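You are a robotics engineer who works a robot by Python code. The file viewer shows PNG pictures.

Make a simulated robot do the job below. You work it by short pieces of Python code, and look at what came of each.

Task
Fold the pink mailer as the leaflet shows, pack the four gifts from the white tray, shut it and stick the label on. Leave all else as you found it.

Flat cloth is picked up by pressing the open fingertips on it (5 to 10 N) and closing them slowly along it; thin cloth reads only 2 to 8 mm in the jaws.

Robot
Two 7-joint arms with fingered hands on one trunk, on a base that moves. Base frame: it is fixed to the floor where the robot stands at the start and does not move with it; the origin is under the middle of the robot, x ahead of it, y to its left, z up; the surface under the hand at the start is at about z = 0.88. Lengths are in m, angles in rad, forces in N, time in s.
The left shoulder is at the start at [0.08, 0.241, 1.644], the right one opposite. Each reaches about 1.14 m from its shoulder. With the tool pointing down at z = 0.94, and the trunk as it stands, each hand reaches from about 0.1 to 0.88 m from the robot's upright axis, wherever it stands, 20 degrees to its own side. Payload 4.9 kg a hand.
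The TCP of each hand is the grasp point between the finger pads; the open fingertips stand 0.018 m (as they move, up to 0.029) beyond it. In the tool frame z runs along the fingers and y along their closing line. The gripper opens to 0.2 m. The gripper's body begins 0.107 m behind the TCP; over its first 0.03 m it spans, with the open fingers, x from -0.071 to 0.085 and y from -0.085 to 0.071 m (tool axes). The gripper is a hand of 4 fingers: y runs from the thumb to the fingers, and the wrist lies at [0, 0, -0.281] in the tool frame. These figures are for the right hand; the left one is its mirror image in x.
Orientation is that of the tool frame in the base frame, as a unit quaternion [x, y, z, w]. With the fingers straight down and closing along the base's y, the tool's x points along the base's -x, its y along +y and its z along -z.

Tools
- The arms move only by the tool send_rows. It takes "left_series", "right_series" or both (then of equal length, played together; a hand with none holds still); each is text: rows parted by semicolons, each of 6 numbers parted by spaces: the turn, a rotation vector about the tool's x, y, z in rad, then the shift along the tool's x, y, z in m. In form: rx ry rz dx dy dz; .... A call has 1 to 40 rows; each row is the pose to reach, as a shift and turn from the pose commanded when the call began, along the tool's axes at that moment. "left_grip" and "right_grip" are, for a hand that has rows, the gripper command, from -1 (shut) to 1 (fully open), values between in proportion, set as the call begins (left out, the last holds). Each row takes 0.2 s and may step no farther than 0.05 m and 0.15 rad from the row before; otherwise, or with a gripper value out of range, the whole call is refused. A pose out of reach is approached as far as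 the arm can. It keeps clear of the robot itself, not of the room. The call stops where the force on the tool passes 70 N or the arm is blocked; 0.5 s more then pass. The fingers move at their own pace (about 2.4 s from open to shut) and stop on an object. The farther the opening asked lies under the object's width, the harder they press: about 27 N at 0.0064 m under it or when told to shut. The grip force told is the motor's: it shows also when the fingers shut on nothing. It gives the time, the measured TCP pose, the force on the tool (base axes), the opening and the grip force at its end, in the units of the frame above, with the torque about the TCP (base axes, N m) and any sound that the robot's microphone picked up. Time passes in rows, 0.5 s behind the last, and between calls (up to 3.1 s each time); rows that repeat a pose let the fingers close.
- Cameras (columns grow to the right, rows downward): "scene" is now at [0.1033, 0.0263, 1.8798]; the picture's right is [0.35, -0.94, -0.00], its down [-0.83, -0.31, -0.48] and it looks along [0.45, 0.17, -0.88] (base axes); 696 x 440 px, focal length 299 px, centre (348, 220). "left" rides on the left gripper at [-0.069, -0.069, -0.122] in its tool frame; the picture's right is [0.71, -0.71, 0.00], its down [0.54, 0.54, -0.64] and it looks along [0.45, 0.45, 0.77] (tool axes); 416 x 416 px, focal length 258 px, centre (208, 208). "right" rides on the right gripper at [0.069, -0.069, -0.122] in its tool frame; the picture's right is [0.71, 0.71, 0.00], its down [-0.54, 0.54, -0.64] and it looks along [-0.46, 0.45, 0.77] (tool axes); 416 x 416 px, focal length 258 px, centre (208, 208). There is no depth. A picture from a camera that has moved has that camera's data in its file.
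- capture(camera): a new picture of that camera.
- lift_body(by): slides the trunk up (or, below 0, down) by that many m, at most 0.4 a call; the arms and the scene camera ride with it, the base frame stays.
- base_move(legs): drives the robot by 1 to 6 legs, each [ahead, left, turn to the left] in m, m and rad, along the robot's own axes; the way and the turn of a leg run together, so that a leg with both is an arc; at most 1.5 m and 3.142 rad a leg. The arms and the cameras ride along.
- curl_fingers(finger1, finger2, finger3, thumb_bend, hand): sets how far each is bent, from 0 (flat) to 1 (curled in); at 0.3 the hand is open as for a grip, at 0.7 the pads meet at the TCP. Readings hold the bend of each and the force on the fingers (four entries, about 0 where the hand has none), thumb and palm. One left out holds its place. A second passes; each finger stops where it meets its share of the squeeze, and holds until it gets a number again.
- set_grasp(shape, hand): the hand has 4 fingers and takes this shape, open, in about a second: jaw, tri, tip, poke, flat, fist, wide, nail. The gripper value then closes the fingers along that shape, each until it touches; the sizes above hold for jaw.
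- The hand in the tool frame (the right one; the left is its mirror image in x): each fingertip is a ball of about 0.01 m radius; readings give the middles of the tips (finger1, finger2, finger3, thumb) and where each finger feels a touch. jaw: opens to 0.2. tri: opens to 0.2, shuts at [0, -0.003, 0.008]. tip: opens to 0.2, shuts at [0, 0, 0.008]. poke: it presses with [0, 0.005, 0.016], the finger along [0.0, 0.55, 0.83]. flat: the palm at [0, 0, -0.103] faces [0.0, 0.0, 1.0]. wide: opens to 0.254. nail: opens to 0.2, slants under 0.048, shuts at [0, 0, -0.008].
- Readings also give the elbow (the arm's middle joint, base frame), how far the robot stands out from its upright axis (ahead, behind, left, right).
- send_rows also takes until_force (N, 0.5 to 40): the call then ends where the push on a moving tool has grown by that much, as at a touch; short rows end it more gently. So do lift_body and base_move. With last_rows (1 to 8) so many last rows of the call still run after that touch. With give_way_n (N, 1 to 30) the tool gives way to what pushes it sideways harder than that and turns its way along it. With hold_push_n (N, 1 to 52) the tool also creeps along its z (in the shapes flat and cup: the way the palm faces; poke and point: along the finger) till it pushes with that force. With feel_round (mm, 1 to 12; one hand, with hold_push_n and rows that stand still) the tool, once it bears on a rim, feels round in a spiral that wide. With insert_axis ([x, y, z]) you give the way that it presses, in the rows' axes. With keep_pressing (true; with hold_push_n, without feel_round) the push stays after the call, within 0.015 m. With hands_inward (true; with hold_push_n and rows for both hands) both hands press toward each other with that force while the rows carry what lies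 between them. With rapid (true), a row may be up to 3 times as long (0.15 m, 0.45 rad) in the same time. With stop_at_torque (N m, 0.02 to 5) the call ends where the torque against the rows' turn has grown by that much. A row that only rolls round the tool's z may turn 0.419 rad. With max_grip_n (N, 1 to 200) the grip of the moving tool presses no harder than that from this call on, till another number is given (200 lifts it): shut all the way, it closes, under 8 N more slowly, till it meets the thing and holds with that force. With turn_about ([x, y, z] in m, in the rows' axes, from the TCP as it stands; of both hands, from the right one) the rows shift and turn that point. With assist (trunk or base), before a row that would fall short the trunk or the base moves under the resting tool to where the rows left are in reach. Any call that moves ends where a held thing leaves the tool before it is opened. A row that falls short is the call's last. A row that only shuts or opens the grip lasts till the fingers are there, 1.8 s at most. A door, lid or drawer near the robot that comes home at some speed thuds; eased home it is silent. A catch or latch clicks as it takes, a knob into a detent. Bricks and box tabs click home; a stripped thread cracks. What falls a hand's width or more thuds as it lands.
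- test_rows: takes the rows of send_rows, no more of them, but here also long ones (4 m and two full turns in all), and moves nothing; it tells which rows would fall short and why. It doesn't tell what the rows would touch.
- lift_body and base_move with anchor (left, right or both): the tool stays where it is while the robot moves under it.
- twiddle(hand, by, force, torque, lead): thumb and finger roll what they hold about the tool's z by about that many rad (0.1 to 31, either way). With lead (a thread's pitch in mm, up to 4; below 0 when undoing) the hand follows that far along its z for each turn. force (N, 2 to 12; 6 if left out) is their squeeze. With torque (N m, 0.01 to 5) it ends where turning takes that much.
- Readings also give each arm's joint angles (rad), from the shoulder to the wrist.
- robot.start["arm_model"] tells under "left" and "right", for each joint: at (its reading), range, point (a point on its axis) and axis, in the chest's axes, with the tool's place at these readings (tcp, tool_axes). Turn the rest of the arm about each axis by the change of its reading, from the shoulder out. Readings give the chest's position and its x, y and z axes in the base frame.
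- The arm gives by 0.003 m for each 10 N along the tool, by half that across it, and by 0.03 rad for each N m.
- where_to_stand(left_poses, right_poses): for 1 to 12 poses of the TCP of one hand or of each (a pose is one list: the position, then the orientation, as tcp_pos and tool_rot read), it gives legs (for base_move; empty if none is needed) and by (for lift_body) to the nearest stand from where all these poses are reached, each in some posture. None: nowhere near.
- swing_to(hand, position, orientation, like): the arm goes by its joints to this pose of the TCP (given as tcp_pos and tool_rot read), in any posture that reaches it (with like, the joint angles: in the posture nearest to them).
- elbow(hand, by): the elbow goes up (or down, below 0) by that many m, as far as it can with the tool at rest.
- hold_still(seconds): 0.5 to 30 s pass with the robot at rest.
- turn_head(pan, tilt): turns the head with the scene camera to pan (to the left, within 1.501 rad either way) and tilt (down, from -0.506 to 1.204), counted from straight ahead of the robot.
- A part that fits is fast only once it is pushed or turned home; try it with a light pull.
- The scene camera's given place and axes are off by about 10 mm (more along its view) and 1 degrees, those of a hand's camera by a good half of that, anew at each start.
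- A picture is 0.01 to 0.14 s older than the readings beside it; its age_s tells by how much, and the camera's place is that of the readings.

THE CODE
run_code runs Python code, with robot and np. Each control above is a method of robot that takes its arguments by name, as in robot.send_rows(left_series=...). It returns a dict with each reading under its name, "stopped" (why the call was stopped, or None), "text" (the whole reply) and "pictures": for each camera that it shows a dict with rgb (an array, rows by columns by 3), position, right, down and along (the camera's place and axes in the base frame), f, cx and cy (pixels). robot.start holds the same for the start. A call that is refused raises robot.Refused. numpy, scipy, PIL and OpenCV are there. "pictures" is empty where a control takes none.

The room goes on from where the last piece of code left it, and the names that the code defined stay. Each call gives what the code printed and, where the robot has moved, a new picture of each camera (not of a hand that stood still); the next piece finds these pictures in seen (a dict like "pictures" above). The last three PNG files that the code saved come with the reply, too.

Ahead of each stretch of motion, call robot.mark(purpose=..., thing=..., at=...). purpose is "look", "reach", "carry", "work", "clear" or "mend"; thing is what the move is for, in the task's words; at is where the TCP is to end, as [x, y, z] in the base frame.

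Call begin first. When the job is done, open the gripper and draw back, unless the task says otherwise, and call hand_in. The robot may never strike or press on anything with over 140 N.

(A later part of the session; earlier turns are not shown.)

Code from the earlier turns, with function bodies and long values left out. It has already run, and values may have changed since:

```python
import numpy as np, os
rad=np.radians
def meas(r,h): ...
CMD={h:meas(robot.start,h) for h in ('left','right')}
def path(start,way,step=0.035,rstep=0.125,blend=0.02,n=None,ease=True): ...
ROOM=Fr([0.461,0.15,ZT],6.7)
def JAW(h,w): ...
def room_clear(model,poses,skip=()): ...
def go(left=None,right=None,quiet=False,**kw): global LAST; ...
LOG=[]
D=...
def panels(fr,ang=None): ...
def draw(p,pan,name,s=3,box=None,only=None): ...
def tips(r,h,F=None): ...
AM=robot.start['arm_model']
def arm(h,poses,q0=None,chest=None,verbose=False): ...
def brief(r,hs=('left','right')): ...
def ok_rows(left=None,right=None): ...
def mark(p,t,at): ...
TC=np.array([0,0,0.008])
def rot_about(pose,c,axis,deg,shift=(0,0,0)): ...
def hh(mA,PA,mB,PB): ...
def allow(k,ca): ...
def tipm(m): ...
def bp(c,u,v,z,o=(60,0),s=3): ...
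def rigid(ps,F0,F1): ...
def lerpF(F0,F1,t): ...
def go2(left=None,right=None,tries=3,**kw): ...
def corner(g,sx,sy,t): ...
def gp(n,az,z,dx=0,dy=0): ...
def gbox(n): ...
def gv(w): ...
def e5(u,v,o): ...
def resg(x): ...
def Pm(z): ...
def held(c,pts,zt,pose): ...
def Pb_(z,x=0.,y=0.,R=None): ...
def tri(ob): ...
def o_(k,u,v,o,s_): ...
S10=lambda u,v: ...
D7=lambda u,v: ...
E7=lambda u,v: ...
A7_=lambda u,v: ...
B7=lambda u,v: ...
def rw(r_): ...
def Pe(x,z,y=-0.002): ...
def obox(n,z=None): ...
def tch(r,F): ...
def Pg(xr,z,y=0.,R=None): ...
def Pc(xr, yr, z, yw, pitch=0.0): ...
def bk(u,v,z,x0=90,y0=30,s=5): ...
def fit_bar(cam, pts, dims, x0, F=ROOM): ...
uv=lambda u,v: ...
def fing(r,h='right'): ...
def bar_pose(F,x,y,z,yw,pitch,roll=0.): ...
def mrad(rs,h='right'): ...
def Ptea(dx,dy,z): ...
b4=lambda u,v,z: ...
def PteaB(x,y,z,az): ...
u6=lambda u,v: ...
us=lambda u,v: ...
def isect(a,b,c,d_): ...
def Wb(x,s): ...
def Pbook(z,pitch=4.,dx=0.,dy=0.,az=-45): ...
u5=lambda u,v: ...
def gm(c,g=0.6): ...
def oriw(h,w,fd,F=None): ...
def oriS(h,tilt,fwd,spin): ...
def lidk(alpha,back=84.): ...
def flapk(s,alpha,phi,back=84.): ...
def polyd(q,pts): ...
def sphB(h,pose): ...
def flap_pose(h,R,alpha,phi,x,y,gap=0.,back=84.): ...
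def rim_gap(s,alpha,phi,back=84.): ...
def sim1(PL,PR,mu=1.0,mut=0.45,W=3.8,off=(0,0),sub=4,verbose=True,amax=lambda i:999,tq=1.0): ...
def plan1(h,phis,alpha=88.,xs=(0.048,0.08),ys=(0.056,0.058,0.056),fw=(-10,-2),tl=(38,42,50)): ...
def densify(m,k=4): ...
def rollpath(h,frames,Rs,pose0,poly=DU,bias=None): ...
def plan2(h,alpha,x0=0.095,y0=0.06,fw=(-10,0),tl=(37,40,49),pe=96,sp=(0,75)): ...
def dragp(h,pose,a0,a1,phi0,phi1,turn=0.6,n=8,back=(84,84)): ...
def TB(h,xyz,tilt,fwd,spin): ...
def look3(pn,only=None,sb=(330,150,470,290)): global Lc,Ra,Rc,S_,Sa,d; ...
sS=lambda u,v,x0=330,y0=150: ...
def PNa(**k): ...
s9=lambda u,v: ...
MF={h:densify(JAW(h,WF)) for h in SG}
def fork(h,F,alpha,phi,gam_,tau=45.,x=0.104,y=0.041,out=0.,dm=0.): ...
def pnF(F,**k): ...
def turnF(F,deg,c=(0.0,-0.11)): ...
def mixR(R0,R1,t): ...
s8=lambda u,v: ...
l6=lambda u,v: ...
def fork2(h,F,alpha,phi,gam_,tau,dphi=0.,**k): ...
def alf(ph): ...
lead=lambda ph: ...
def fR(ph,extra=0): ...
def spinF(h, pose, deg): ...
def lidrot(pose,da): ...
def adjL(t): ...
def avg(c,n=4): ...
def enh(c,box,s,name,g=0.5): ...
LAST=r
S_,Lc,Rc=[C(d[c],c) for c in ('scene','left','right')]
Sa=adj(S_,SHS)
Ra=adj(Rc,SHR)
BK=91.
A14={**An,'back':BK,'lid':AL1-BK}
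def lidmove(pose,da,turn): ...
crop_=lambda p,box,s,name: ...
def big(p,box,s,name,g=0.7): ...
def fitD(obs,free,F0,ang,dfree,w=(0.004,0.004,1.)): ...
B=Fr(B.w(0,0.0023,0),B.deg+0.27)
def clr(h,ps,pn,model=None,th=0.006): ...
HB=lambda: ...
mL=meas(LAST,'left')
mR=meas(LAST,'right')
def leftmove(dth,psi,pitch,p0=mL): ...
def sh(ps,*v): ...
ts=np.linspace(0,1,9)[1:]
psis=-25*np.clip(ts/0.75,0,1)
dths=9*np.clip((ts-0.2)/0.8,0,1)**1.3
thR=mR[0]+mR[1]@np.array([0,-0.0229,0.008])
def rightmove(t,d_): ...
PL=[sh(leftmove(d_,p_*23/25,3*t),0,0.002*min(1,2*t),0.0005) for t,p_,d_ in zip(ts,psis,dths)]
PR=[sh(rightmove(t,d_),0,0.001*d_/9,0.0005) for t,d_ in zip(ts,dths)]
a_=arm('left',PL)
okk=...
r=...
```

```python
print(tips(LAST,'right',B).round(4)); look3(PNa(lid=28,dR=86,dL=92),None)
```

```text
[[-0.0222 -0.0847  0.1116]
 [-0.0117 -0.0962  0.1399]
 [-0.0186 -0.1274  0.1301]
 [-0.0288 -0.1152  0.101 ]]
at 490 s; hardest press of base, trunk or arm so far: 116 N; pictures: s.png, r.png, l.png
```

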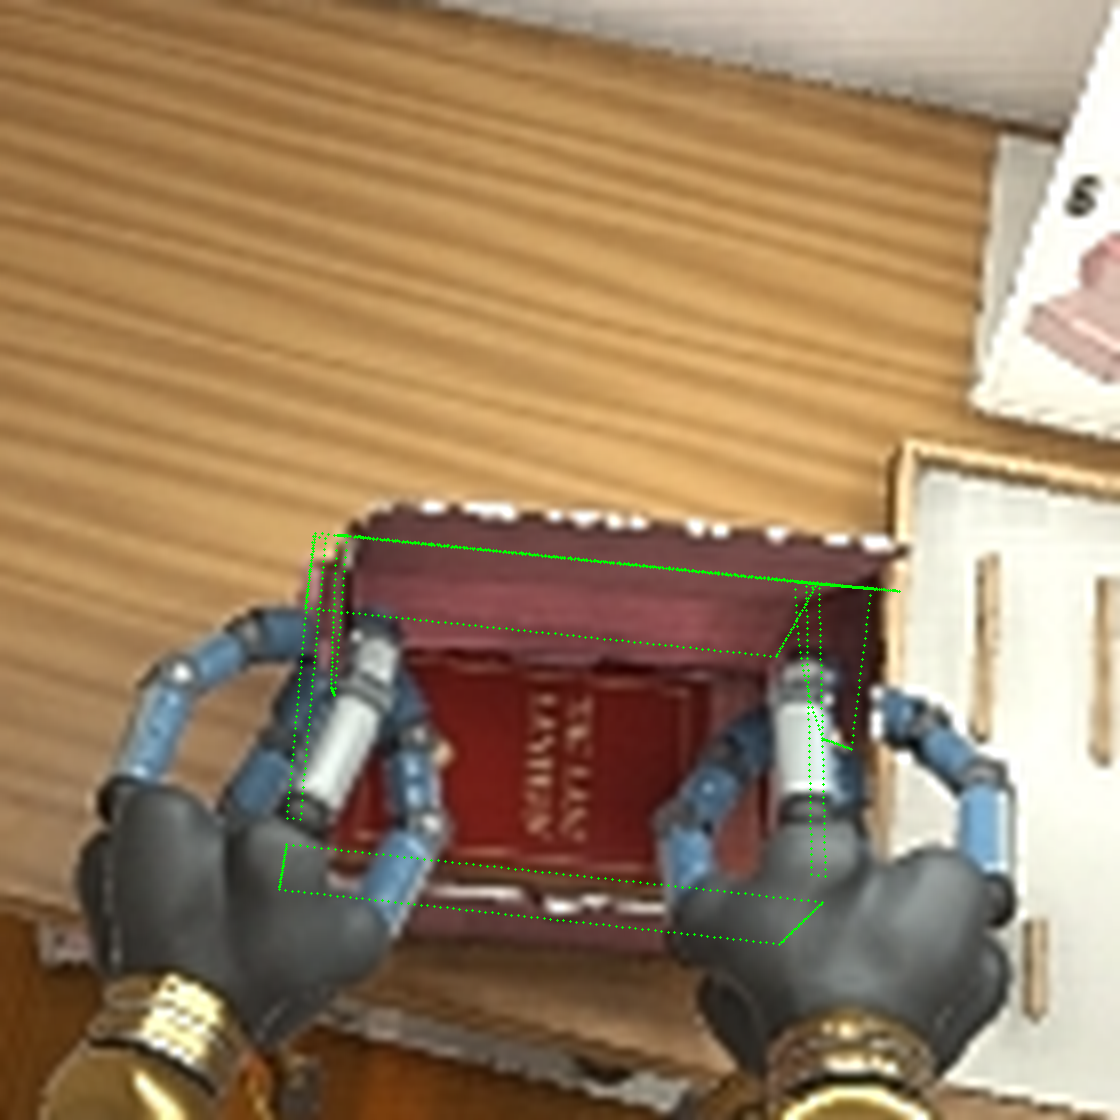

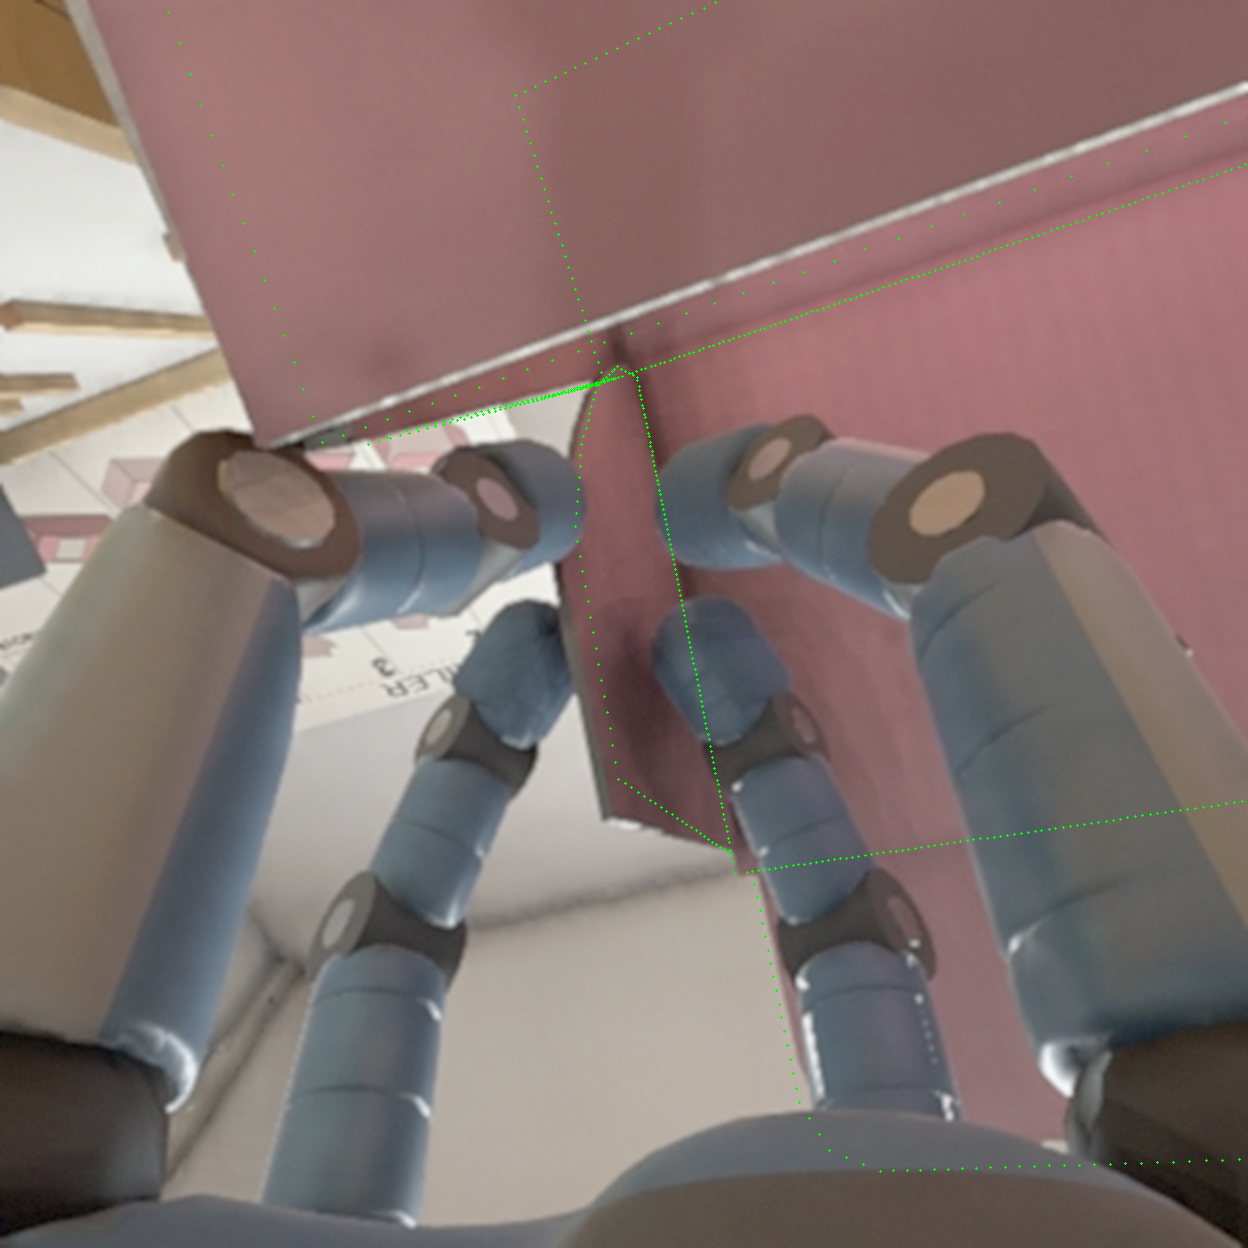

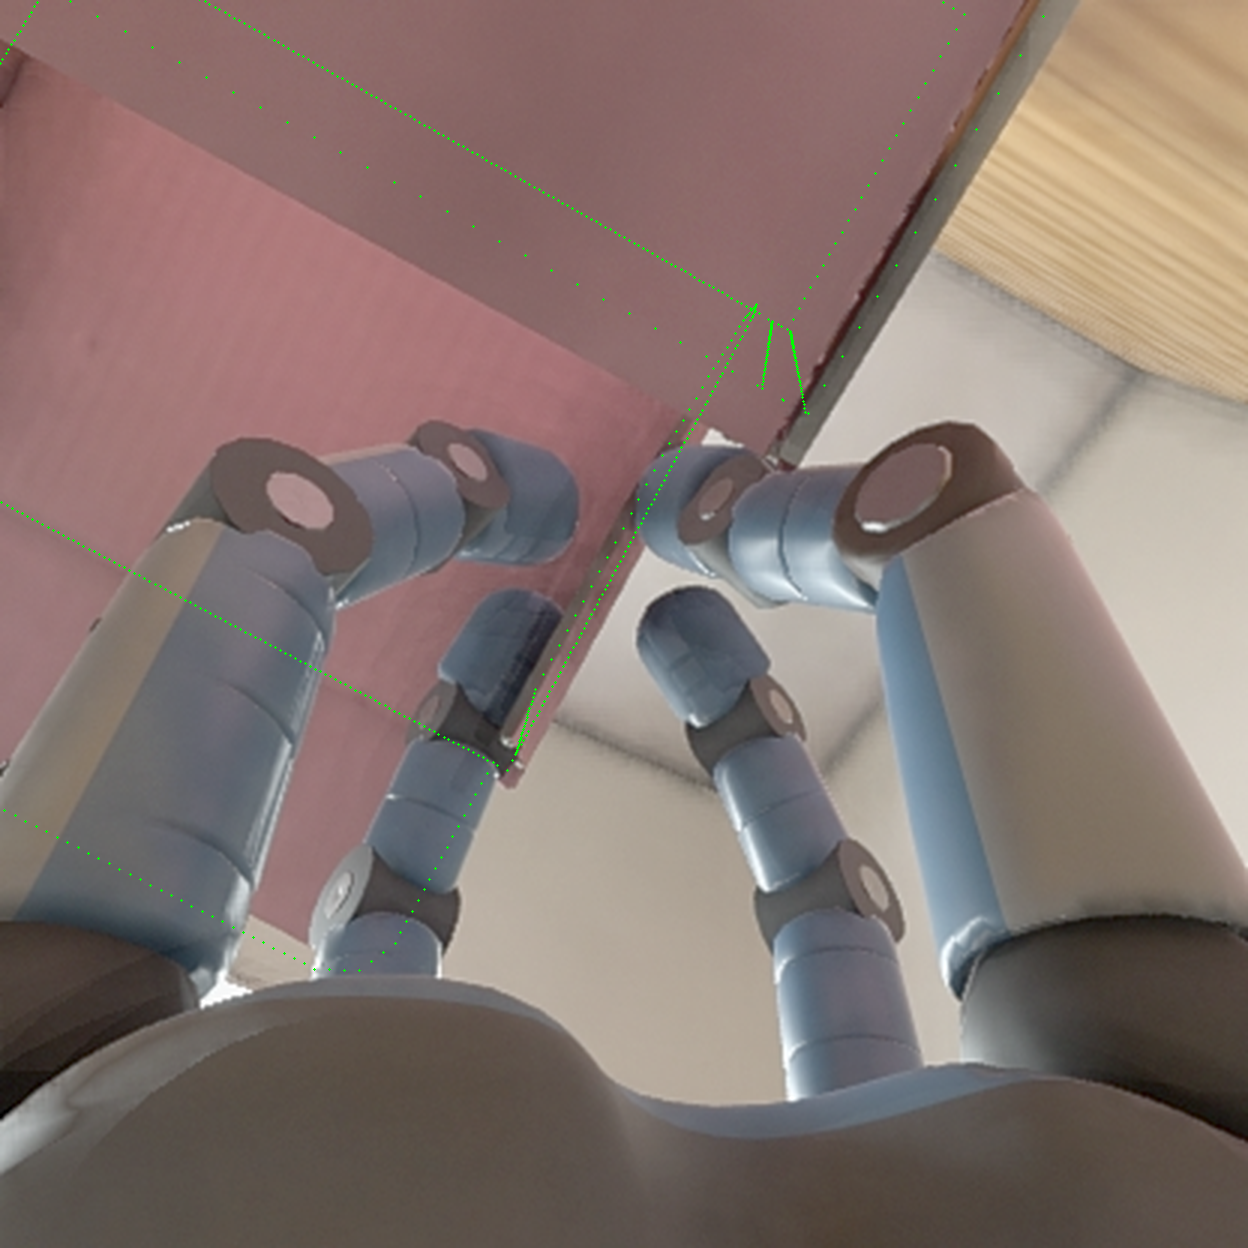

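```python
big(Ra,(70,90,300,400),4,'a.png'); big(Lc,(130,110,290,290),7,'b.png'); big(Sa,(360,205,450,275),14,'c.png')
```

```text
at 490 s; hardest press of base, trunk or arm so far: 116 N; pictures: a.png, b.png, c.png
```

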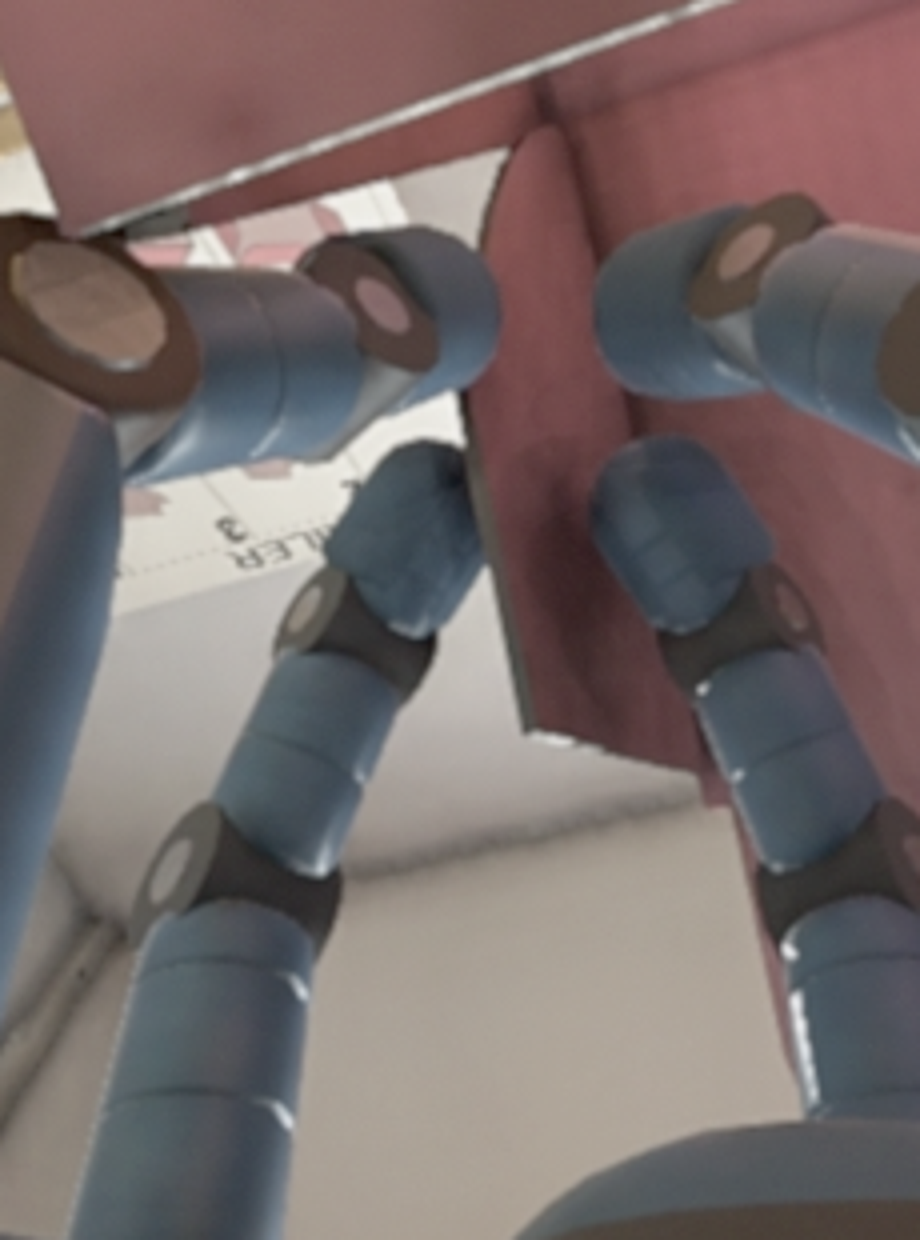

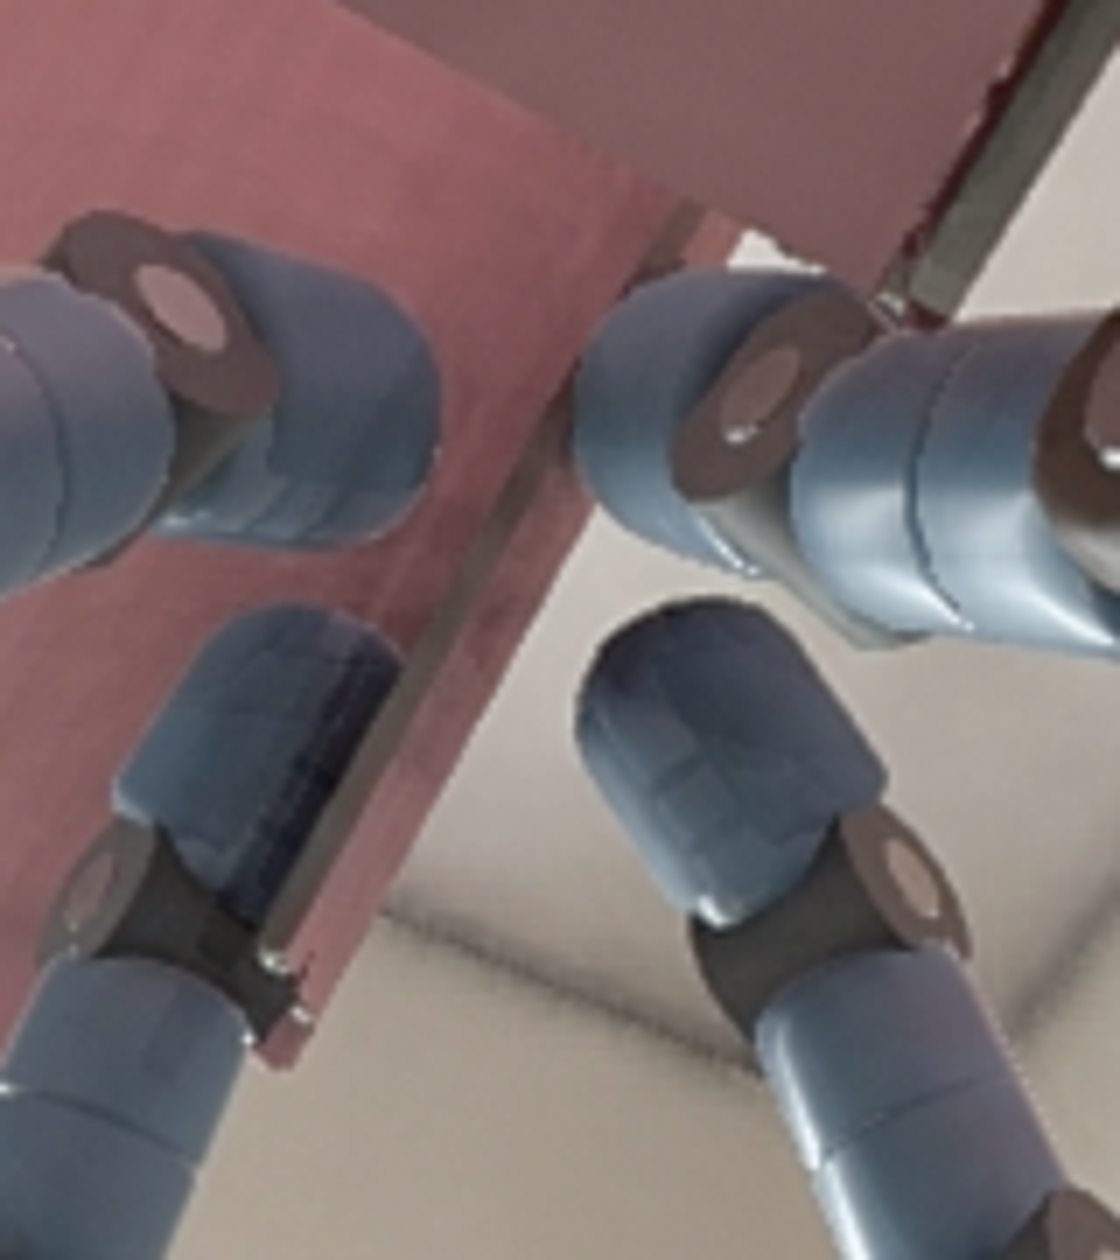

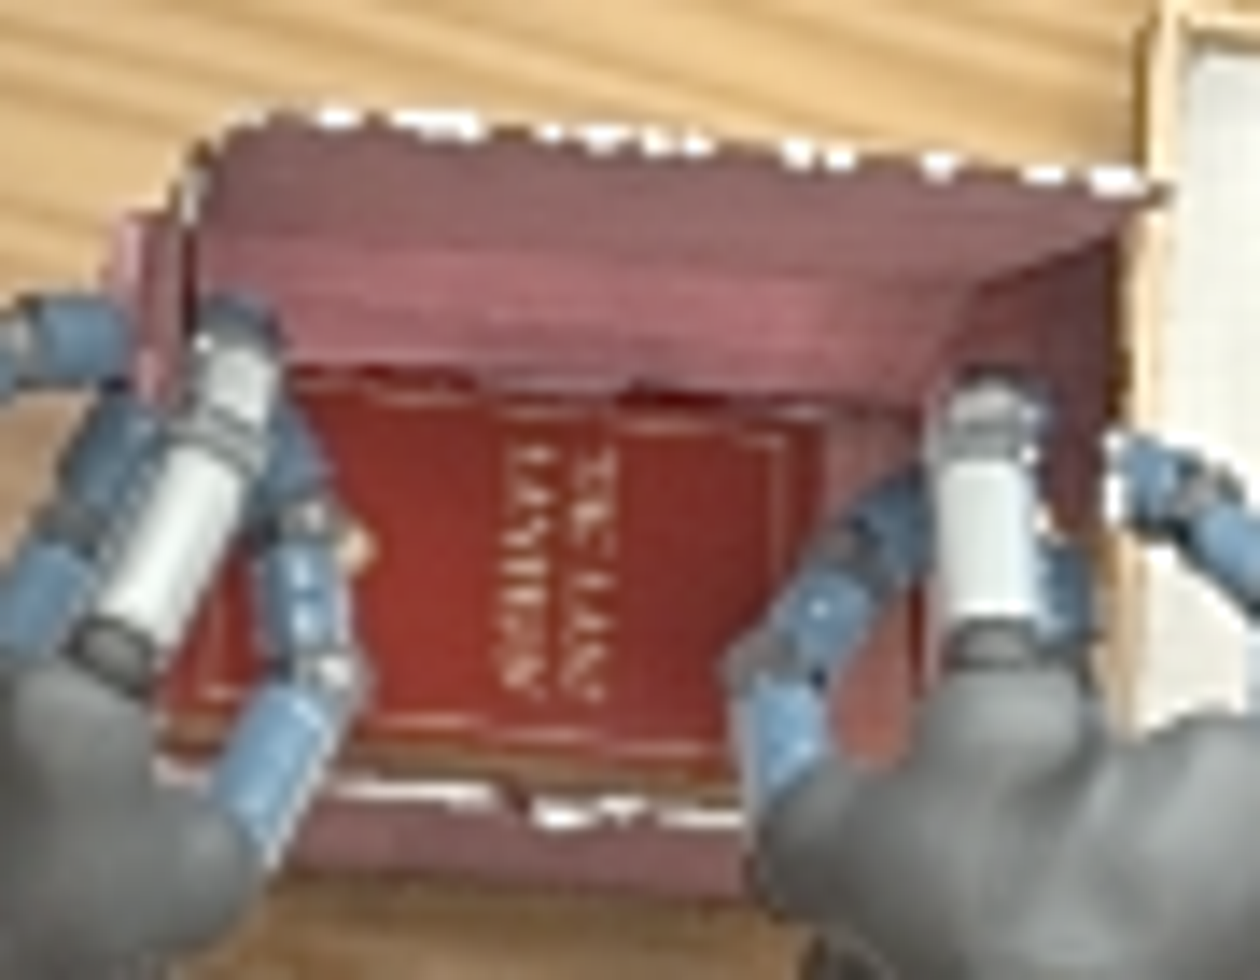

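```python
obs=[(Ra,202,273.75,'dR',(0.120,-0.068)),(Ra,244.25,283.75,'dR',(0.144,0)),(Ra,245.75,291.75,'lid',(0.149,-0.1075)),(Ra,252.5,292,'tuck',(0,-0.103)),(Ra,85.5,149,'front',(-0.077,-0.118)),(Ra,208.25,120,'lid',(0,-0.1075)),
(Lc,168.9,247.1,'dL',(0.120,0.068)),(Lc,173.6,255.4,'dL',(0.144,0)),(Lc,171.4,262.9,'lid',(0.149,0.1075)),(Lc,255.7,153.6,'front',(-0.077,0.118)),
(Sa,379.3,213.2,'tuck',(0.072,0.082)),(Sa,441.4,218.2,'tuck',(0.072,-0.089)),(Sa,368.6,220.4,'sL',(0.0755,0.081)),(Sa,439.6,240,'dR',(0.120,-0.068))]
F1,A1,Dn=fitD(obs,['lid','dL','dR','front','back'],B,{**A14,'lid':22,'dL':95,'dR':80},['hb','hf'],w=(0.01,0.005,2.))
pn=panels(F1,A1); draw(Sa,pn,'s.png',s=8,box=(330,150,470,290),only=('front','back','lid','rR','rL','dL','dR','tuck')); draw(gm(Ra),pn,'r.png',s=3,only=('front','back','lid','rR','rL','dL','dR','tuck')); draw(gm(Lc),pn,'l.png',s=3,only=('front','back','lid','rR','rL','dL','dR','tuck'))
for h,n in (('left','dL'),('right','dR')):
    t=tips(LAST,h); M=pn[n][1]; print(h,((t-M[:3,3])@M[:3,:3]).round(4)); print(clr(h,meas(LAST,h),pn))
print(ROOM.b(F1.c),F1.deg)
```

```text
shift [-0.0133  0.0002  1.352 ] {'lid': np.float64(23.0), 'dL': np.float64(91.8), 'dR': np.float64(80.3), 'front': np.float64(83.6), 'back': np.float64(89.2)} {'hb': np.float64(0.0786), 'hf': np.float64(0.0808)} 
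res [-0.2  0.6  1.2  0.3  1.1 -0.5  0.5 -0.9 -0.   1.2  1.6  0.4 -0.  -0.1 -1.1 -0.3 -1.3 -1.4  1.1 -0.8  3.8  0.2 -1.7 -0.3 -0.3 -0.5 -0.1  2.3]
left [[ 0.075   0.0668  0.0167]
 [ 0.0991  0.046   0.0091]
 [ 0.0812  0.0459 -0.0226]
 [ 0.0599  0.0651 -0.0103]]
{('dL', 'f2m'): -0.0068, ('dL', 'f2d'): -0.0065, ('dL', 'thd'): -0.0003, ('sL', 'thm'): 0.0044, ('sL', 'thd'): 0.0051, ('rL', 'thm'): 0.0044, ('rL', 'thd'): 0.0051}
right [[ 0.0615 -0.0646  0.0342]
 [ 0.0838 -0.0466  0.0192]
 [ 0.0776 -0.0625 -0.0095]
 [ 0.0544 -0.0803  0.0061]]
{('front', 'thp'): -0.0001, ('front', 'thm'): 0.0003, ('dR', 'f3d'): -0.0021, ('sR', 'thp'): 0.0015, ('sR', 'thm'): -0.0017, ('sR', 'thd'): -0.0008, ('rR', 'thp'): 0.0039, ('rR', 'thm'): -0.0017, ('rR', 'thd'): -0.0008, ('iR', 'thm'): 0.0008, ('iR', 'thd'): 0.0014}
[ 0.11139515 -0.16344896  0.0013    ] 15.77004633693385
at 490 s; hardest press of base, trunk or arm so far: 116 N; pictures: s.png, r.png, l.png
```

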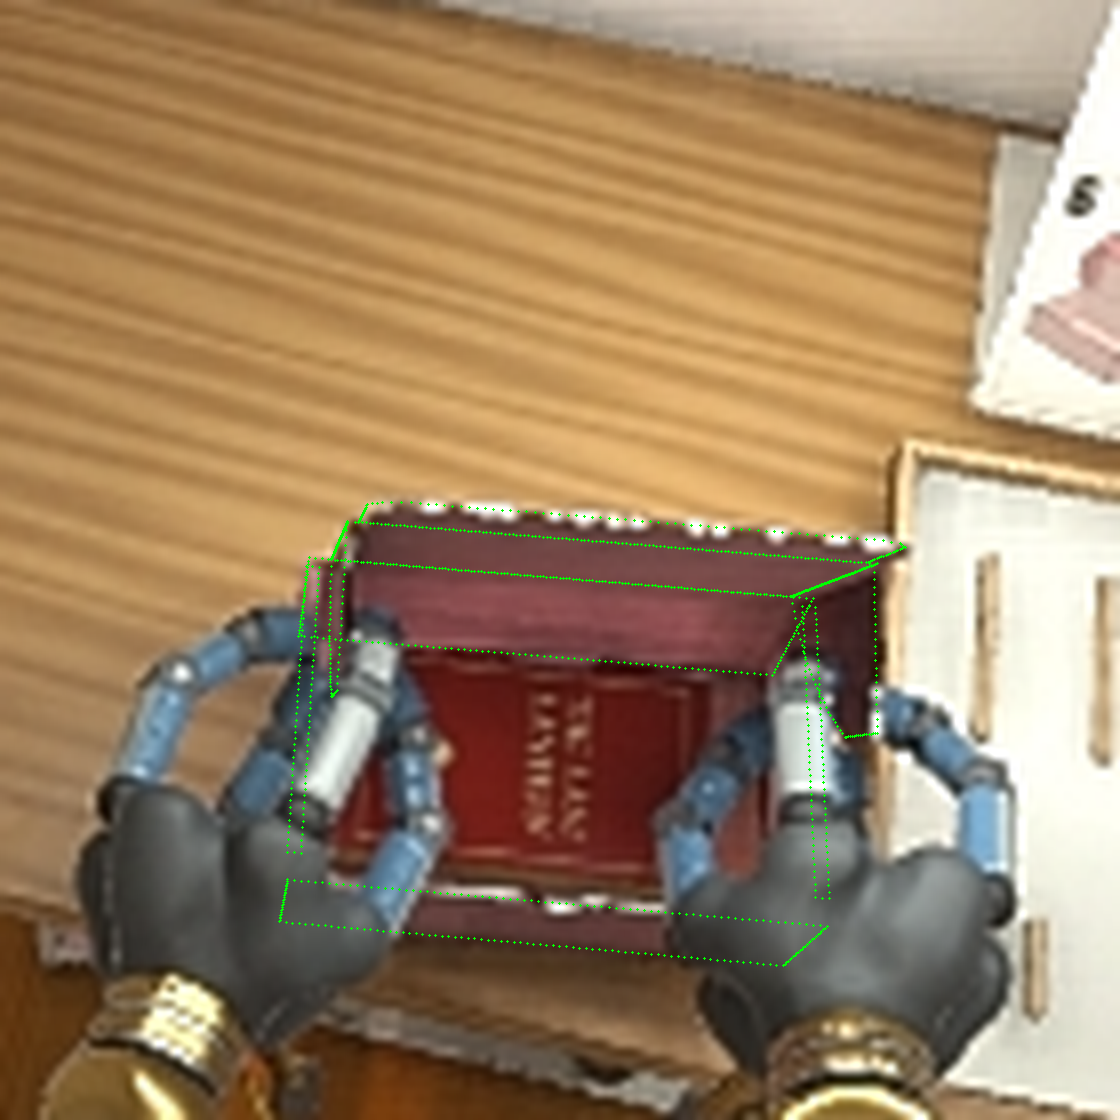

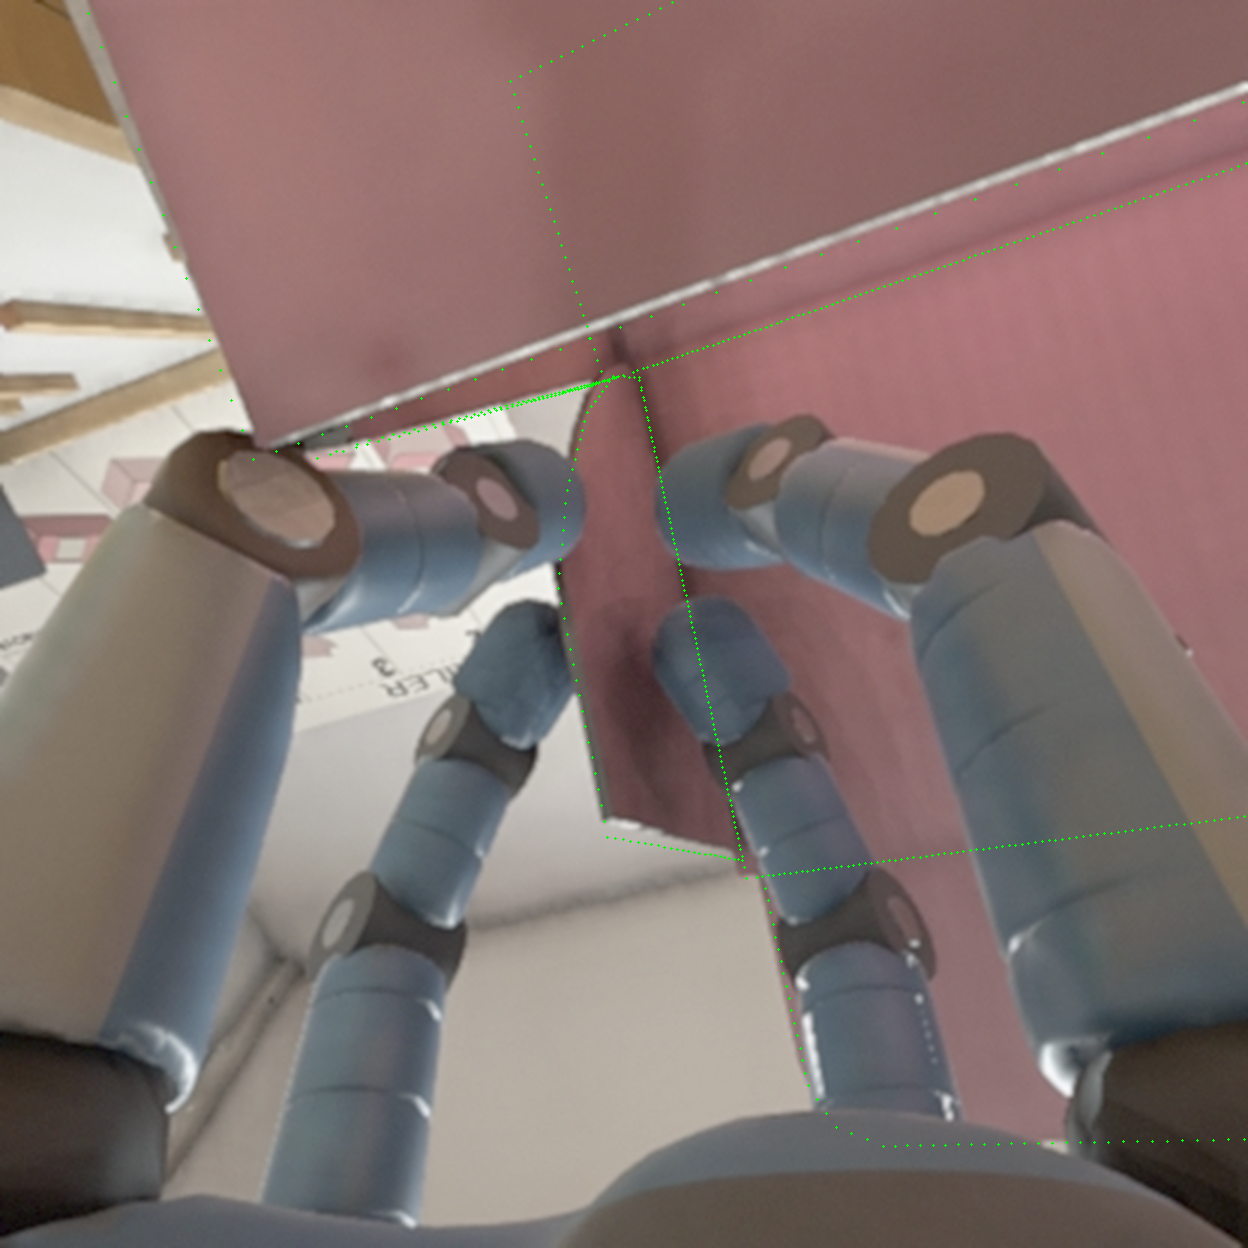

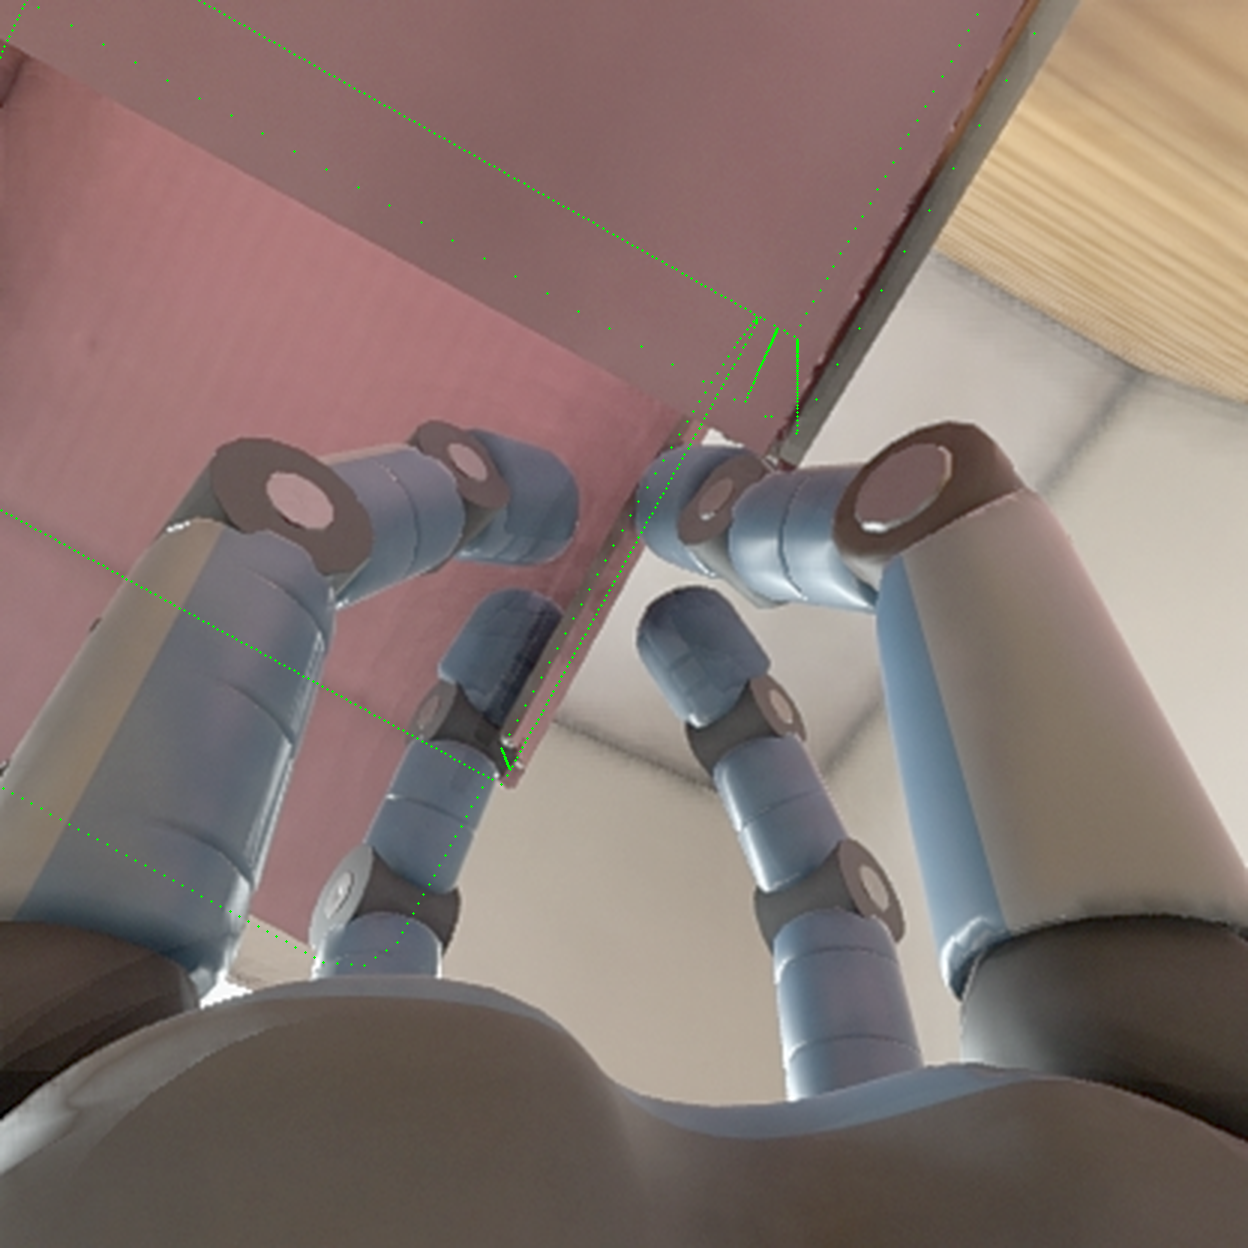

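```python
B=F1; D.update(hb=0.0795,hf=0.0805); D0=dict(D); BK=89.5; lidk.__defaults__=(BK,); flapk.__defaults__=(BK,)
A14.update(back=BK,lid=22.7,dL=92,dR=80.3,front=83.6); AL=BK+22.7; pn=PNa()
print(AM['right']['range'],AM['left']['range'])
tgt=fork('right',B,AL,81,45,tau=42,x=0.100,y=0.044)
m0=meas(LAST,'right')
mid=(m0[0]*0.6+tgt[0]*0.4+B.R@np.array([0,-0.004,0]),mixR(m0[1],tgt[1],0.35))
PR=path(CMD['right'],[mid,tgt],step=0.012,rstep=0.08,blend=0.005)
for ps in PR: print(clr('right',ps,pn,th=0.004))
print(len(PR),arm('right',PR),hh(MF['left'],[meas(LAST,'left')],MF['right'],PR),room_clear(MF['right'],PR))
MP={h:densify(JAW(h,0.0126)) for h in ('left','right')}
for th in (22,30,36,42,46):
    ps=fork('right',B,90+th,91,45,tau=42,x=0.100,y=0.044); print(th,(B.R.T@-ps[1][:,2]).round(2),{k:v for k,v in clr('right',ps,PNa(lid=th+90-BK,dR=91),MP['right'],th=0.008).items() if k[0]!='dR' or k[1][2]!='d'},room_clear(MP['right'],[ps]),arm('right',[ps])['margin'])
```

```text
[[-1.8675, 1.8675], [-1.15192, 2.16421], [-2.56563, 2.56563], [0.03491, 2.56563], [-2.86234, 2.86234], [-2.00713, 2.00713], [-3.00197, 3.00197]] [[-1.8675, 1.8675], [-1.15192, 2.16421], [-2.56563, 2.56563], [0.03491, 2.56563], [-2.86234, 2.86234], [-2.00713, 2.00713], [-3.00197, 3.00197]]
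{('dR', 'f3d'): -0.0003, ('dR', 'thd'): 0.001, ('sR', 'thm'): 0.0034, ('rR', 'thm'): 0.0034}
{('dR', 'f3d'): 0.0029, ('dR', 'thd'): -0.0036}
{('dR', 'f2d'): 0.0027, ('dR', 'thd'): -0.0038}
{('dR', 'f2d'): 0.0034, ('dR', 'thd'): -0.0026}
{('dR', 'thd'): -0.0005}
{('dR', 'thd'): 0.0015}
{('dR', 'thd'): 0.0035}
{}
8 {'margin': (0.74, 2, 7), 'err': np.float64(0.0001), 'wall': np.float64(0.25), 'furn': np.float64(0.22), 'q': array([-1.09, -0.42,  0.58,  1.68, -0.14, -0.23, -0.44])} (0.095, 'f1p', 'f1p', 0) {}
22 [-0.9   0.01  0.44] {} {} (0.83, 2, 0)
30 [-0.95  0.01  0.31] {} {} (0.82, 2, 0)
36 [-0.98  0.01  0.21] {} {} (0.83, 2, 0)
42 [-0.99  0.01  0.1 ] {('front', 'f1m'): 0.0034, ('front', 'f1p'): 0.0024} {'table': (0.038, 'cam', 0)} (0.85, 2, 0)
46 [-1.    0.01  0.03] {('front', 'thp'): 0.0078, ('front', 'thm'): 0.0077, ('front', 'f1m'): -0.0074, ('front', 'f1p'): -0.0088, ('sR', 'thm'): 0.0039, ('sR', 'thd'): 0.0041, ('rR', 'thm'): 0.0039, ('rR', 'thd'): 0.0041} {'table': (0.024, 'cam', 0)} (0.89, 2, 0)
at 490 s; hardest press of base, trunk or arm so far: 116 N; pictures: none, as the robot has not moved
```

```python
mid=fork('right',B,AL,81,38,tau=45,x=0.076,y=0.067,dm=-0.001)
tgt=fork('right',B,AL,81,45,tau=40,x=0.100,y=0.044)
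PR=path(CMD['right'],[mid,tgt],step=0.012,rstep=0.08,blend=0.003)
cs=[clr('right',ps,pn,th=0.004) for ps in PR]
for c in cs: print(c)
print(len(PR),arm('right',PR),ok_rows(None,PR))
```

```text
{('front', 'thp'): 0.0034, ('front', 'thm'): 0.004, ('dR', 'f3d'): -0.001, ('dR', 'thd'): 0.0033, ('sR', 'thp'): 0.004, ('sR', 'thm'): 0.0009, ('sR', 'thd'): 0.0017, ('rR', 'thm'): 0.0009, ('rR', 'thd'): 0.0017, ('iR', 'thm'): 0.0039}
{('dR', 'f3d'): 0.0006, ('dR', 'thd'): 0.0028}
{('dR', 'f3d'): 0.0021, ('dR', 'thd'): 0.003}
{('dR', 'f3d'): 0.0035}
{}
{}
{('dR', 'thd'): 0.0027}
{('dR', 'thd'): 0.0039}
{}
9 {'margin': (0.66, 1, 8), 'err': np.float64(0.0001), 'wall': np.float64(0.229), 'furn': np.float64(0.218), 'q': array([-1.21, -0.45,  0.64,  1.7 , -0.23, -0.3 , -0.29])} True
at 490 s; hardest press of base, trunk or arm so far: 116 N; pictures: scene
```

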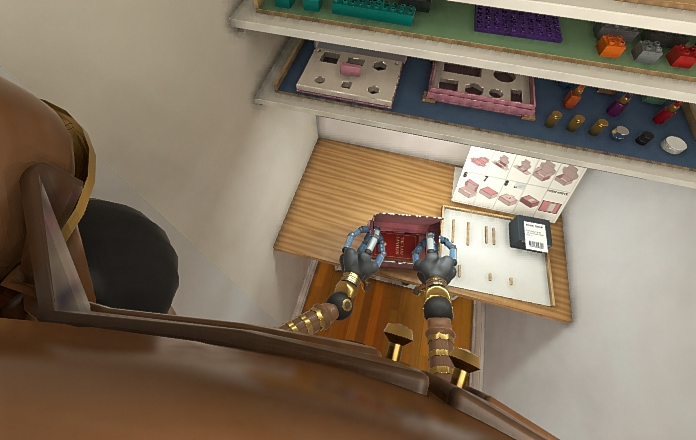

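```python
assert min(min(c.values()) for c in cs[1:] if c)>0
mark('mend','right dust flap of the pink mailer',PR[-1][0])
r=go(None,PR,quiet=True); brief(r)
if not r['stopped'] and max(r['right_finger forces'])<2.5:
    r=go(None,[PR[-1]]*4,quiet=True,right_grip=-1,max_grip_n=14); brief(r); print(r['right_grip_force'],r.get('right_touch'),r['right_fingertips'])
LOG.append(r)
look3(PNa(),None)
```

```text
t 492.2 stopped None
  left [0.5484, 0.1039, 1.0149] F [1.0, 0.6, 3.6] ff [0.1, 3.7, 0.0, 0.1, 3.8, 0.1] w 0.0237 q [-0.559, -0.354, -0.019, 1.438, -2.033, -0.611, 1.887] elb [-0.0195, 0.3008, 1.2907]
  right [0.6114, -0.1156, 1.0412] F [-0.1, 0.3, -0.2] ff [0.1, 0.0, 0.0, 0.0, 0.0, 0.1] w 0.0278 q [-1.101, -0.429, 0.586, 1.703, -0.138, -0.281, -0.438] elb [0.0306, -0.3901, 1.3043]
t 494.1 stopped None
  left [0.5488, 0.1041, 1.0147] F [0.2, 1.9, 0.8] ff [0.1, 2.5, 0.1, 0.1, 3.2, 0.0] w 0.0278 q [-0.56, -0.354, -0.019, 1.436, -2.035, -0.613, 1.89] elb [-0.0195, 0.3008, 1.2907]
  right [0.6118, -0.1145, 1.0411] F [0.6, 0.0, -0.6] ff [11.1, 13.2, 12.6, 0.1, 17.3, 0.1] w 0.0031 q [-1.098, -0.428, 0.585, 1.703, -0.14, -0.281, -0.438] elb [0.0306, -0.3901, 1.3043]
13.9 [[0.0081, -0.0021, 0.0071], [-0.0019, 0.0067, 0.0088], [-0.006, 0.0014, 0.0078], [0.0019, -0.0052, 0.0084]] [[0.0122, 0.0012, 0.0066], [0.0012, 0.0117, 0.0077], [-0.0113, 0.0006, 0.0079], [0.0003, -0.0101, 0.0078]]
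at 494 s; hardest press of base, trunk or arm so far: 116 N; pictures: scene, right, s.png, r.png, l.png
```

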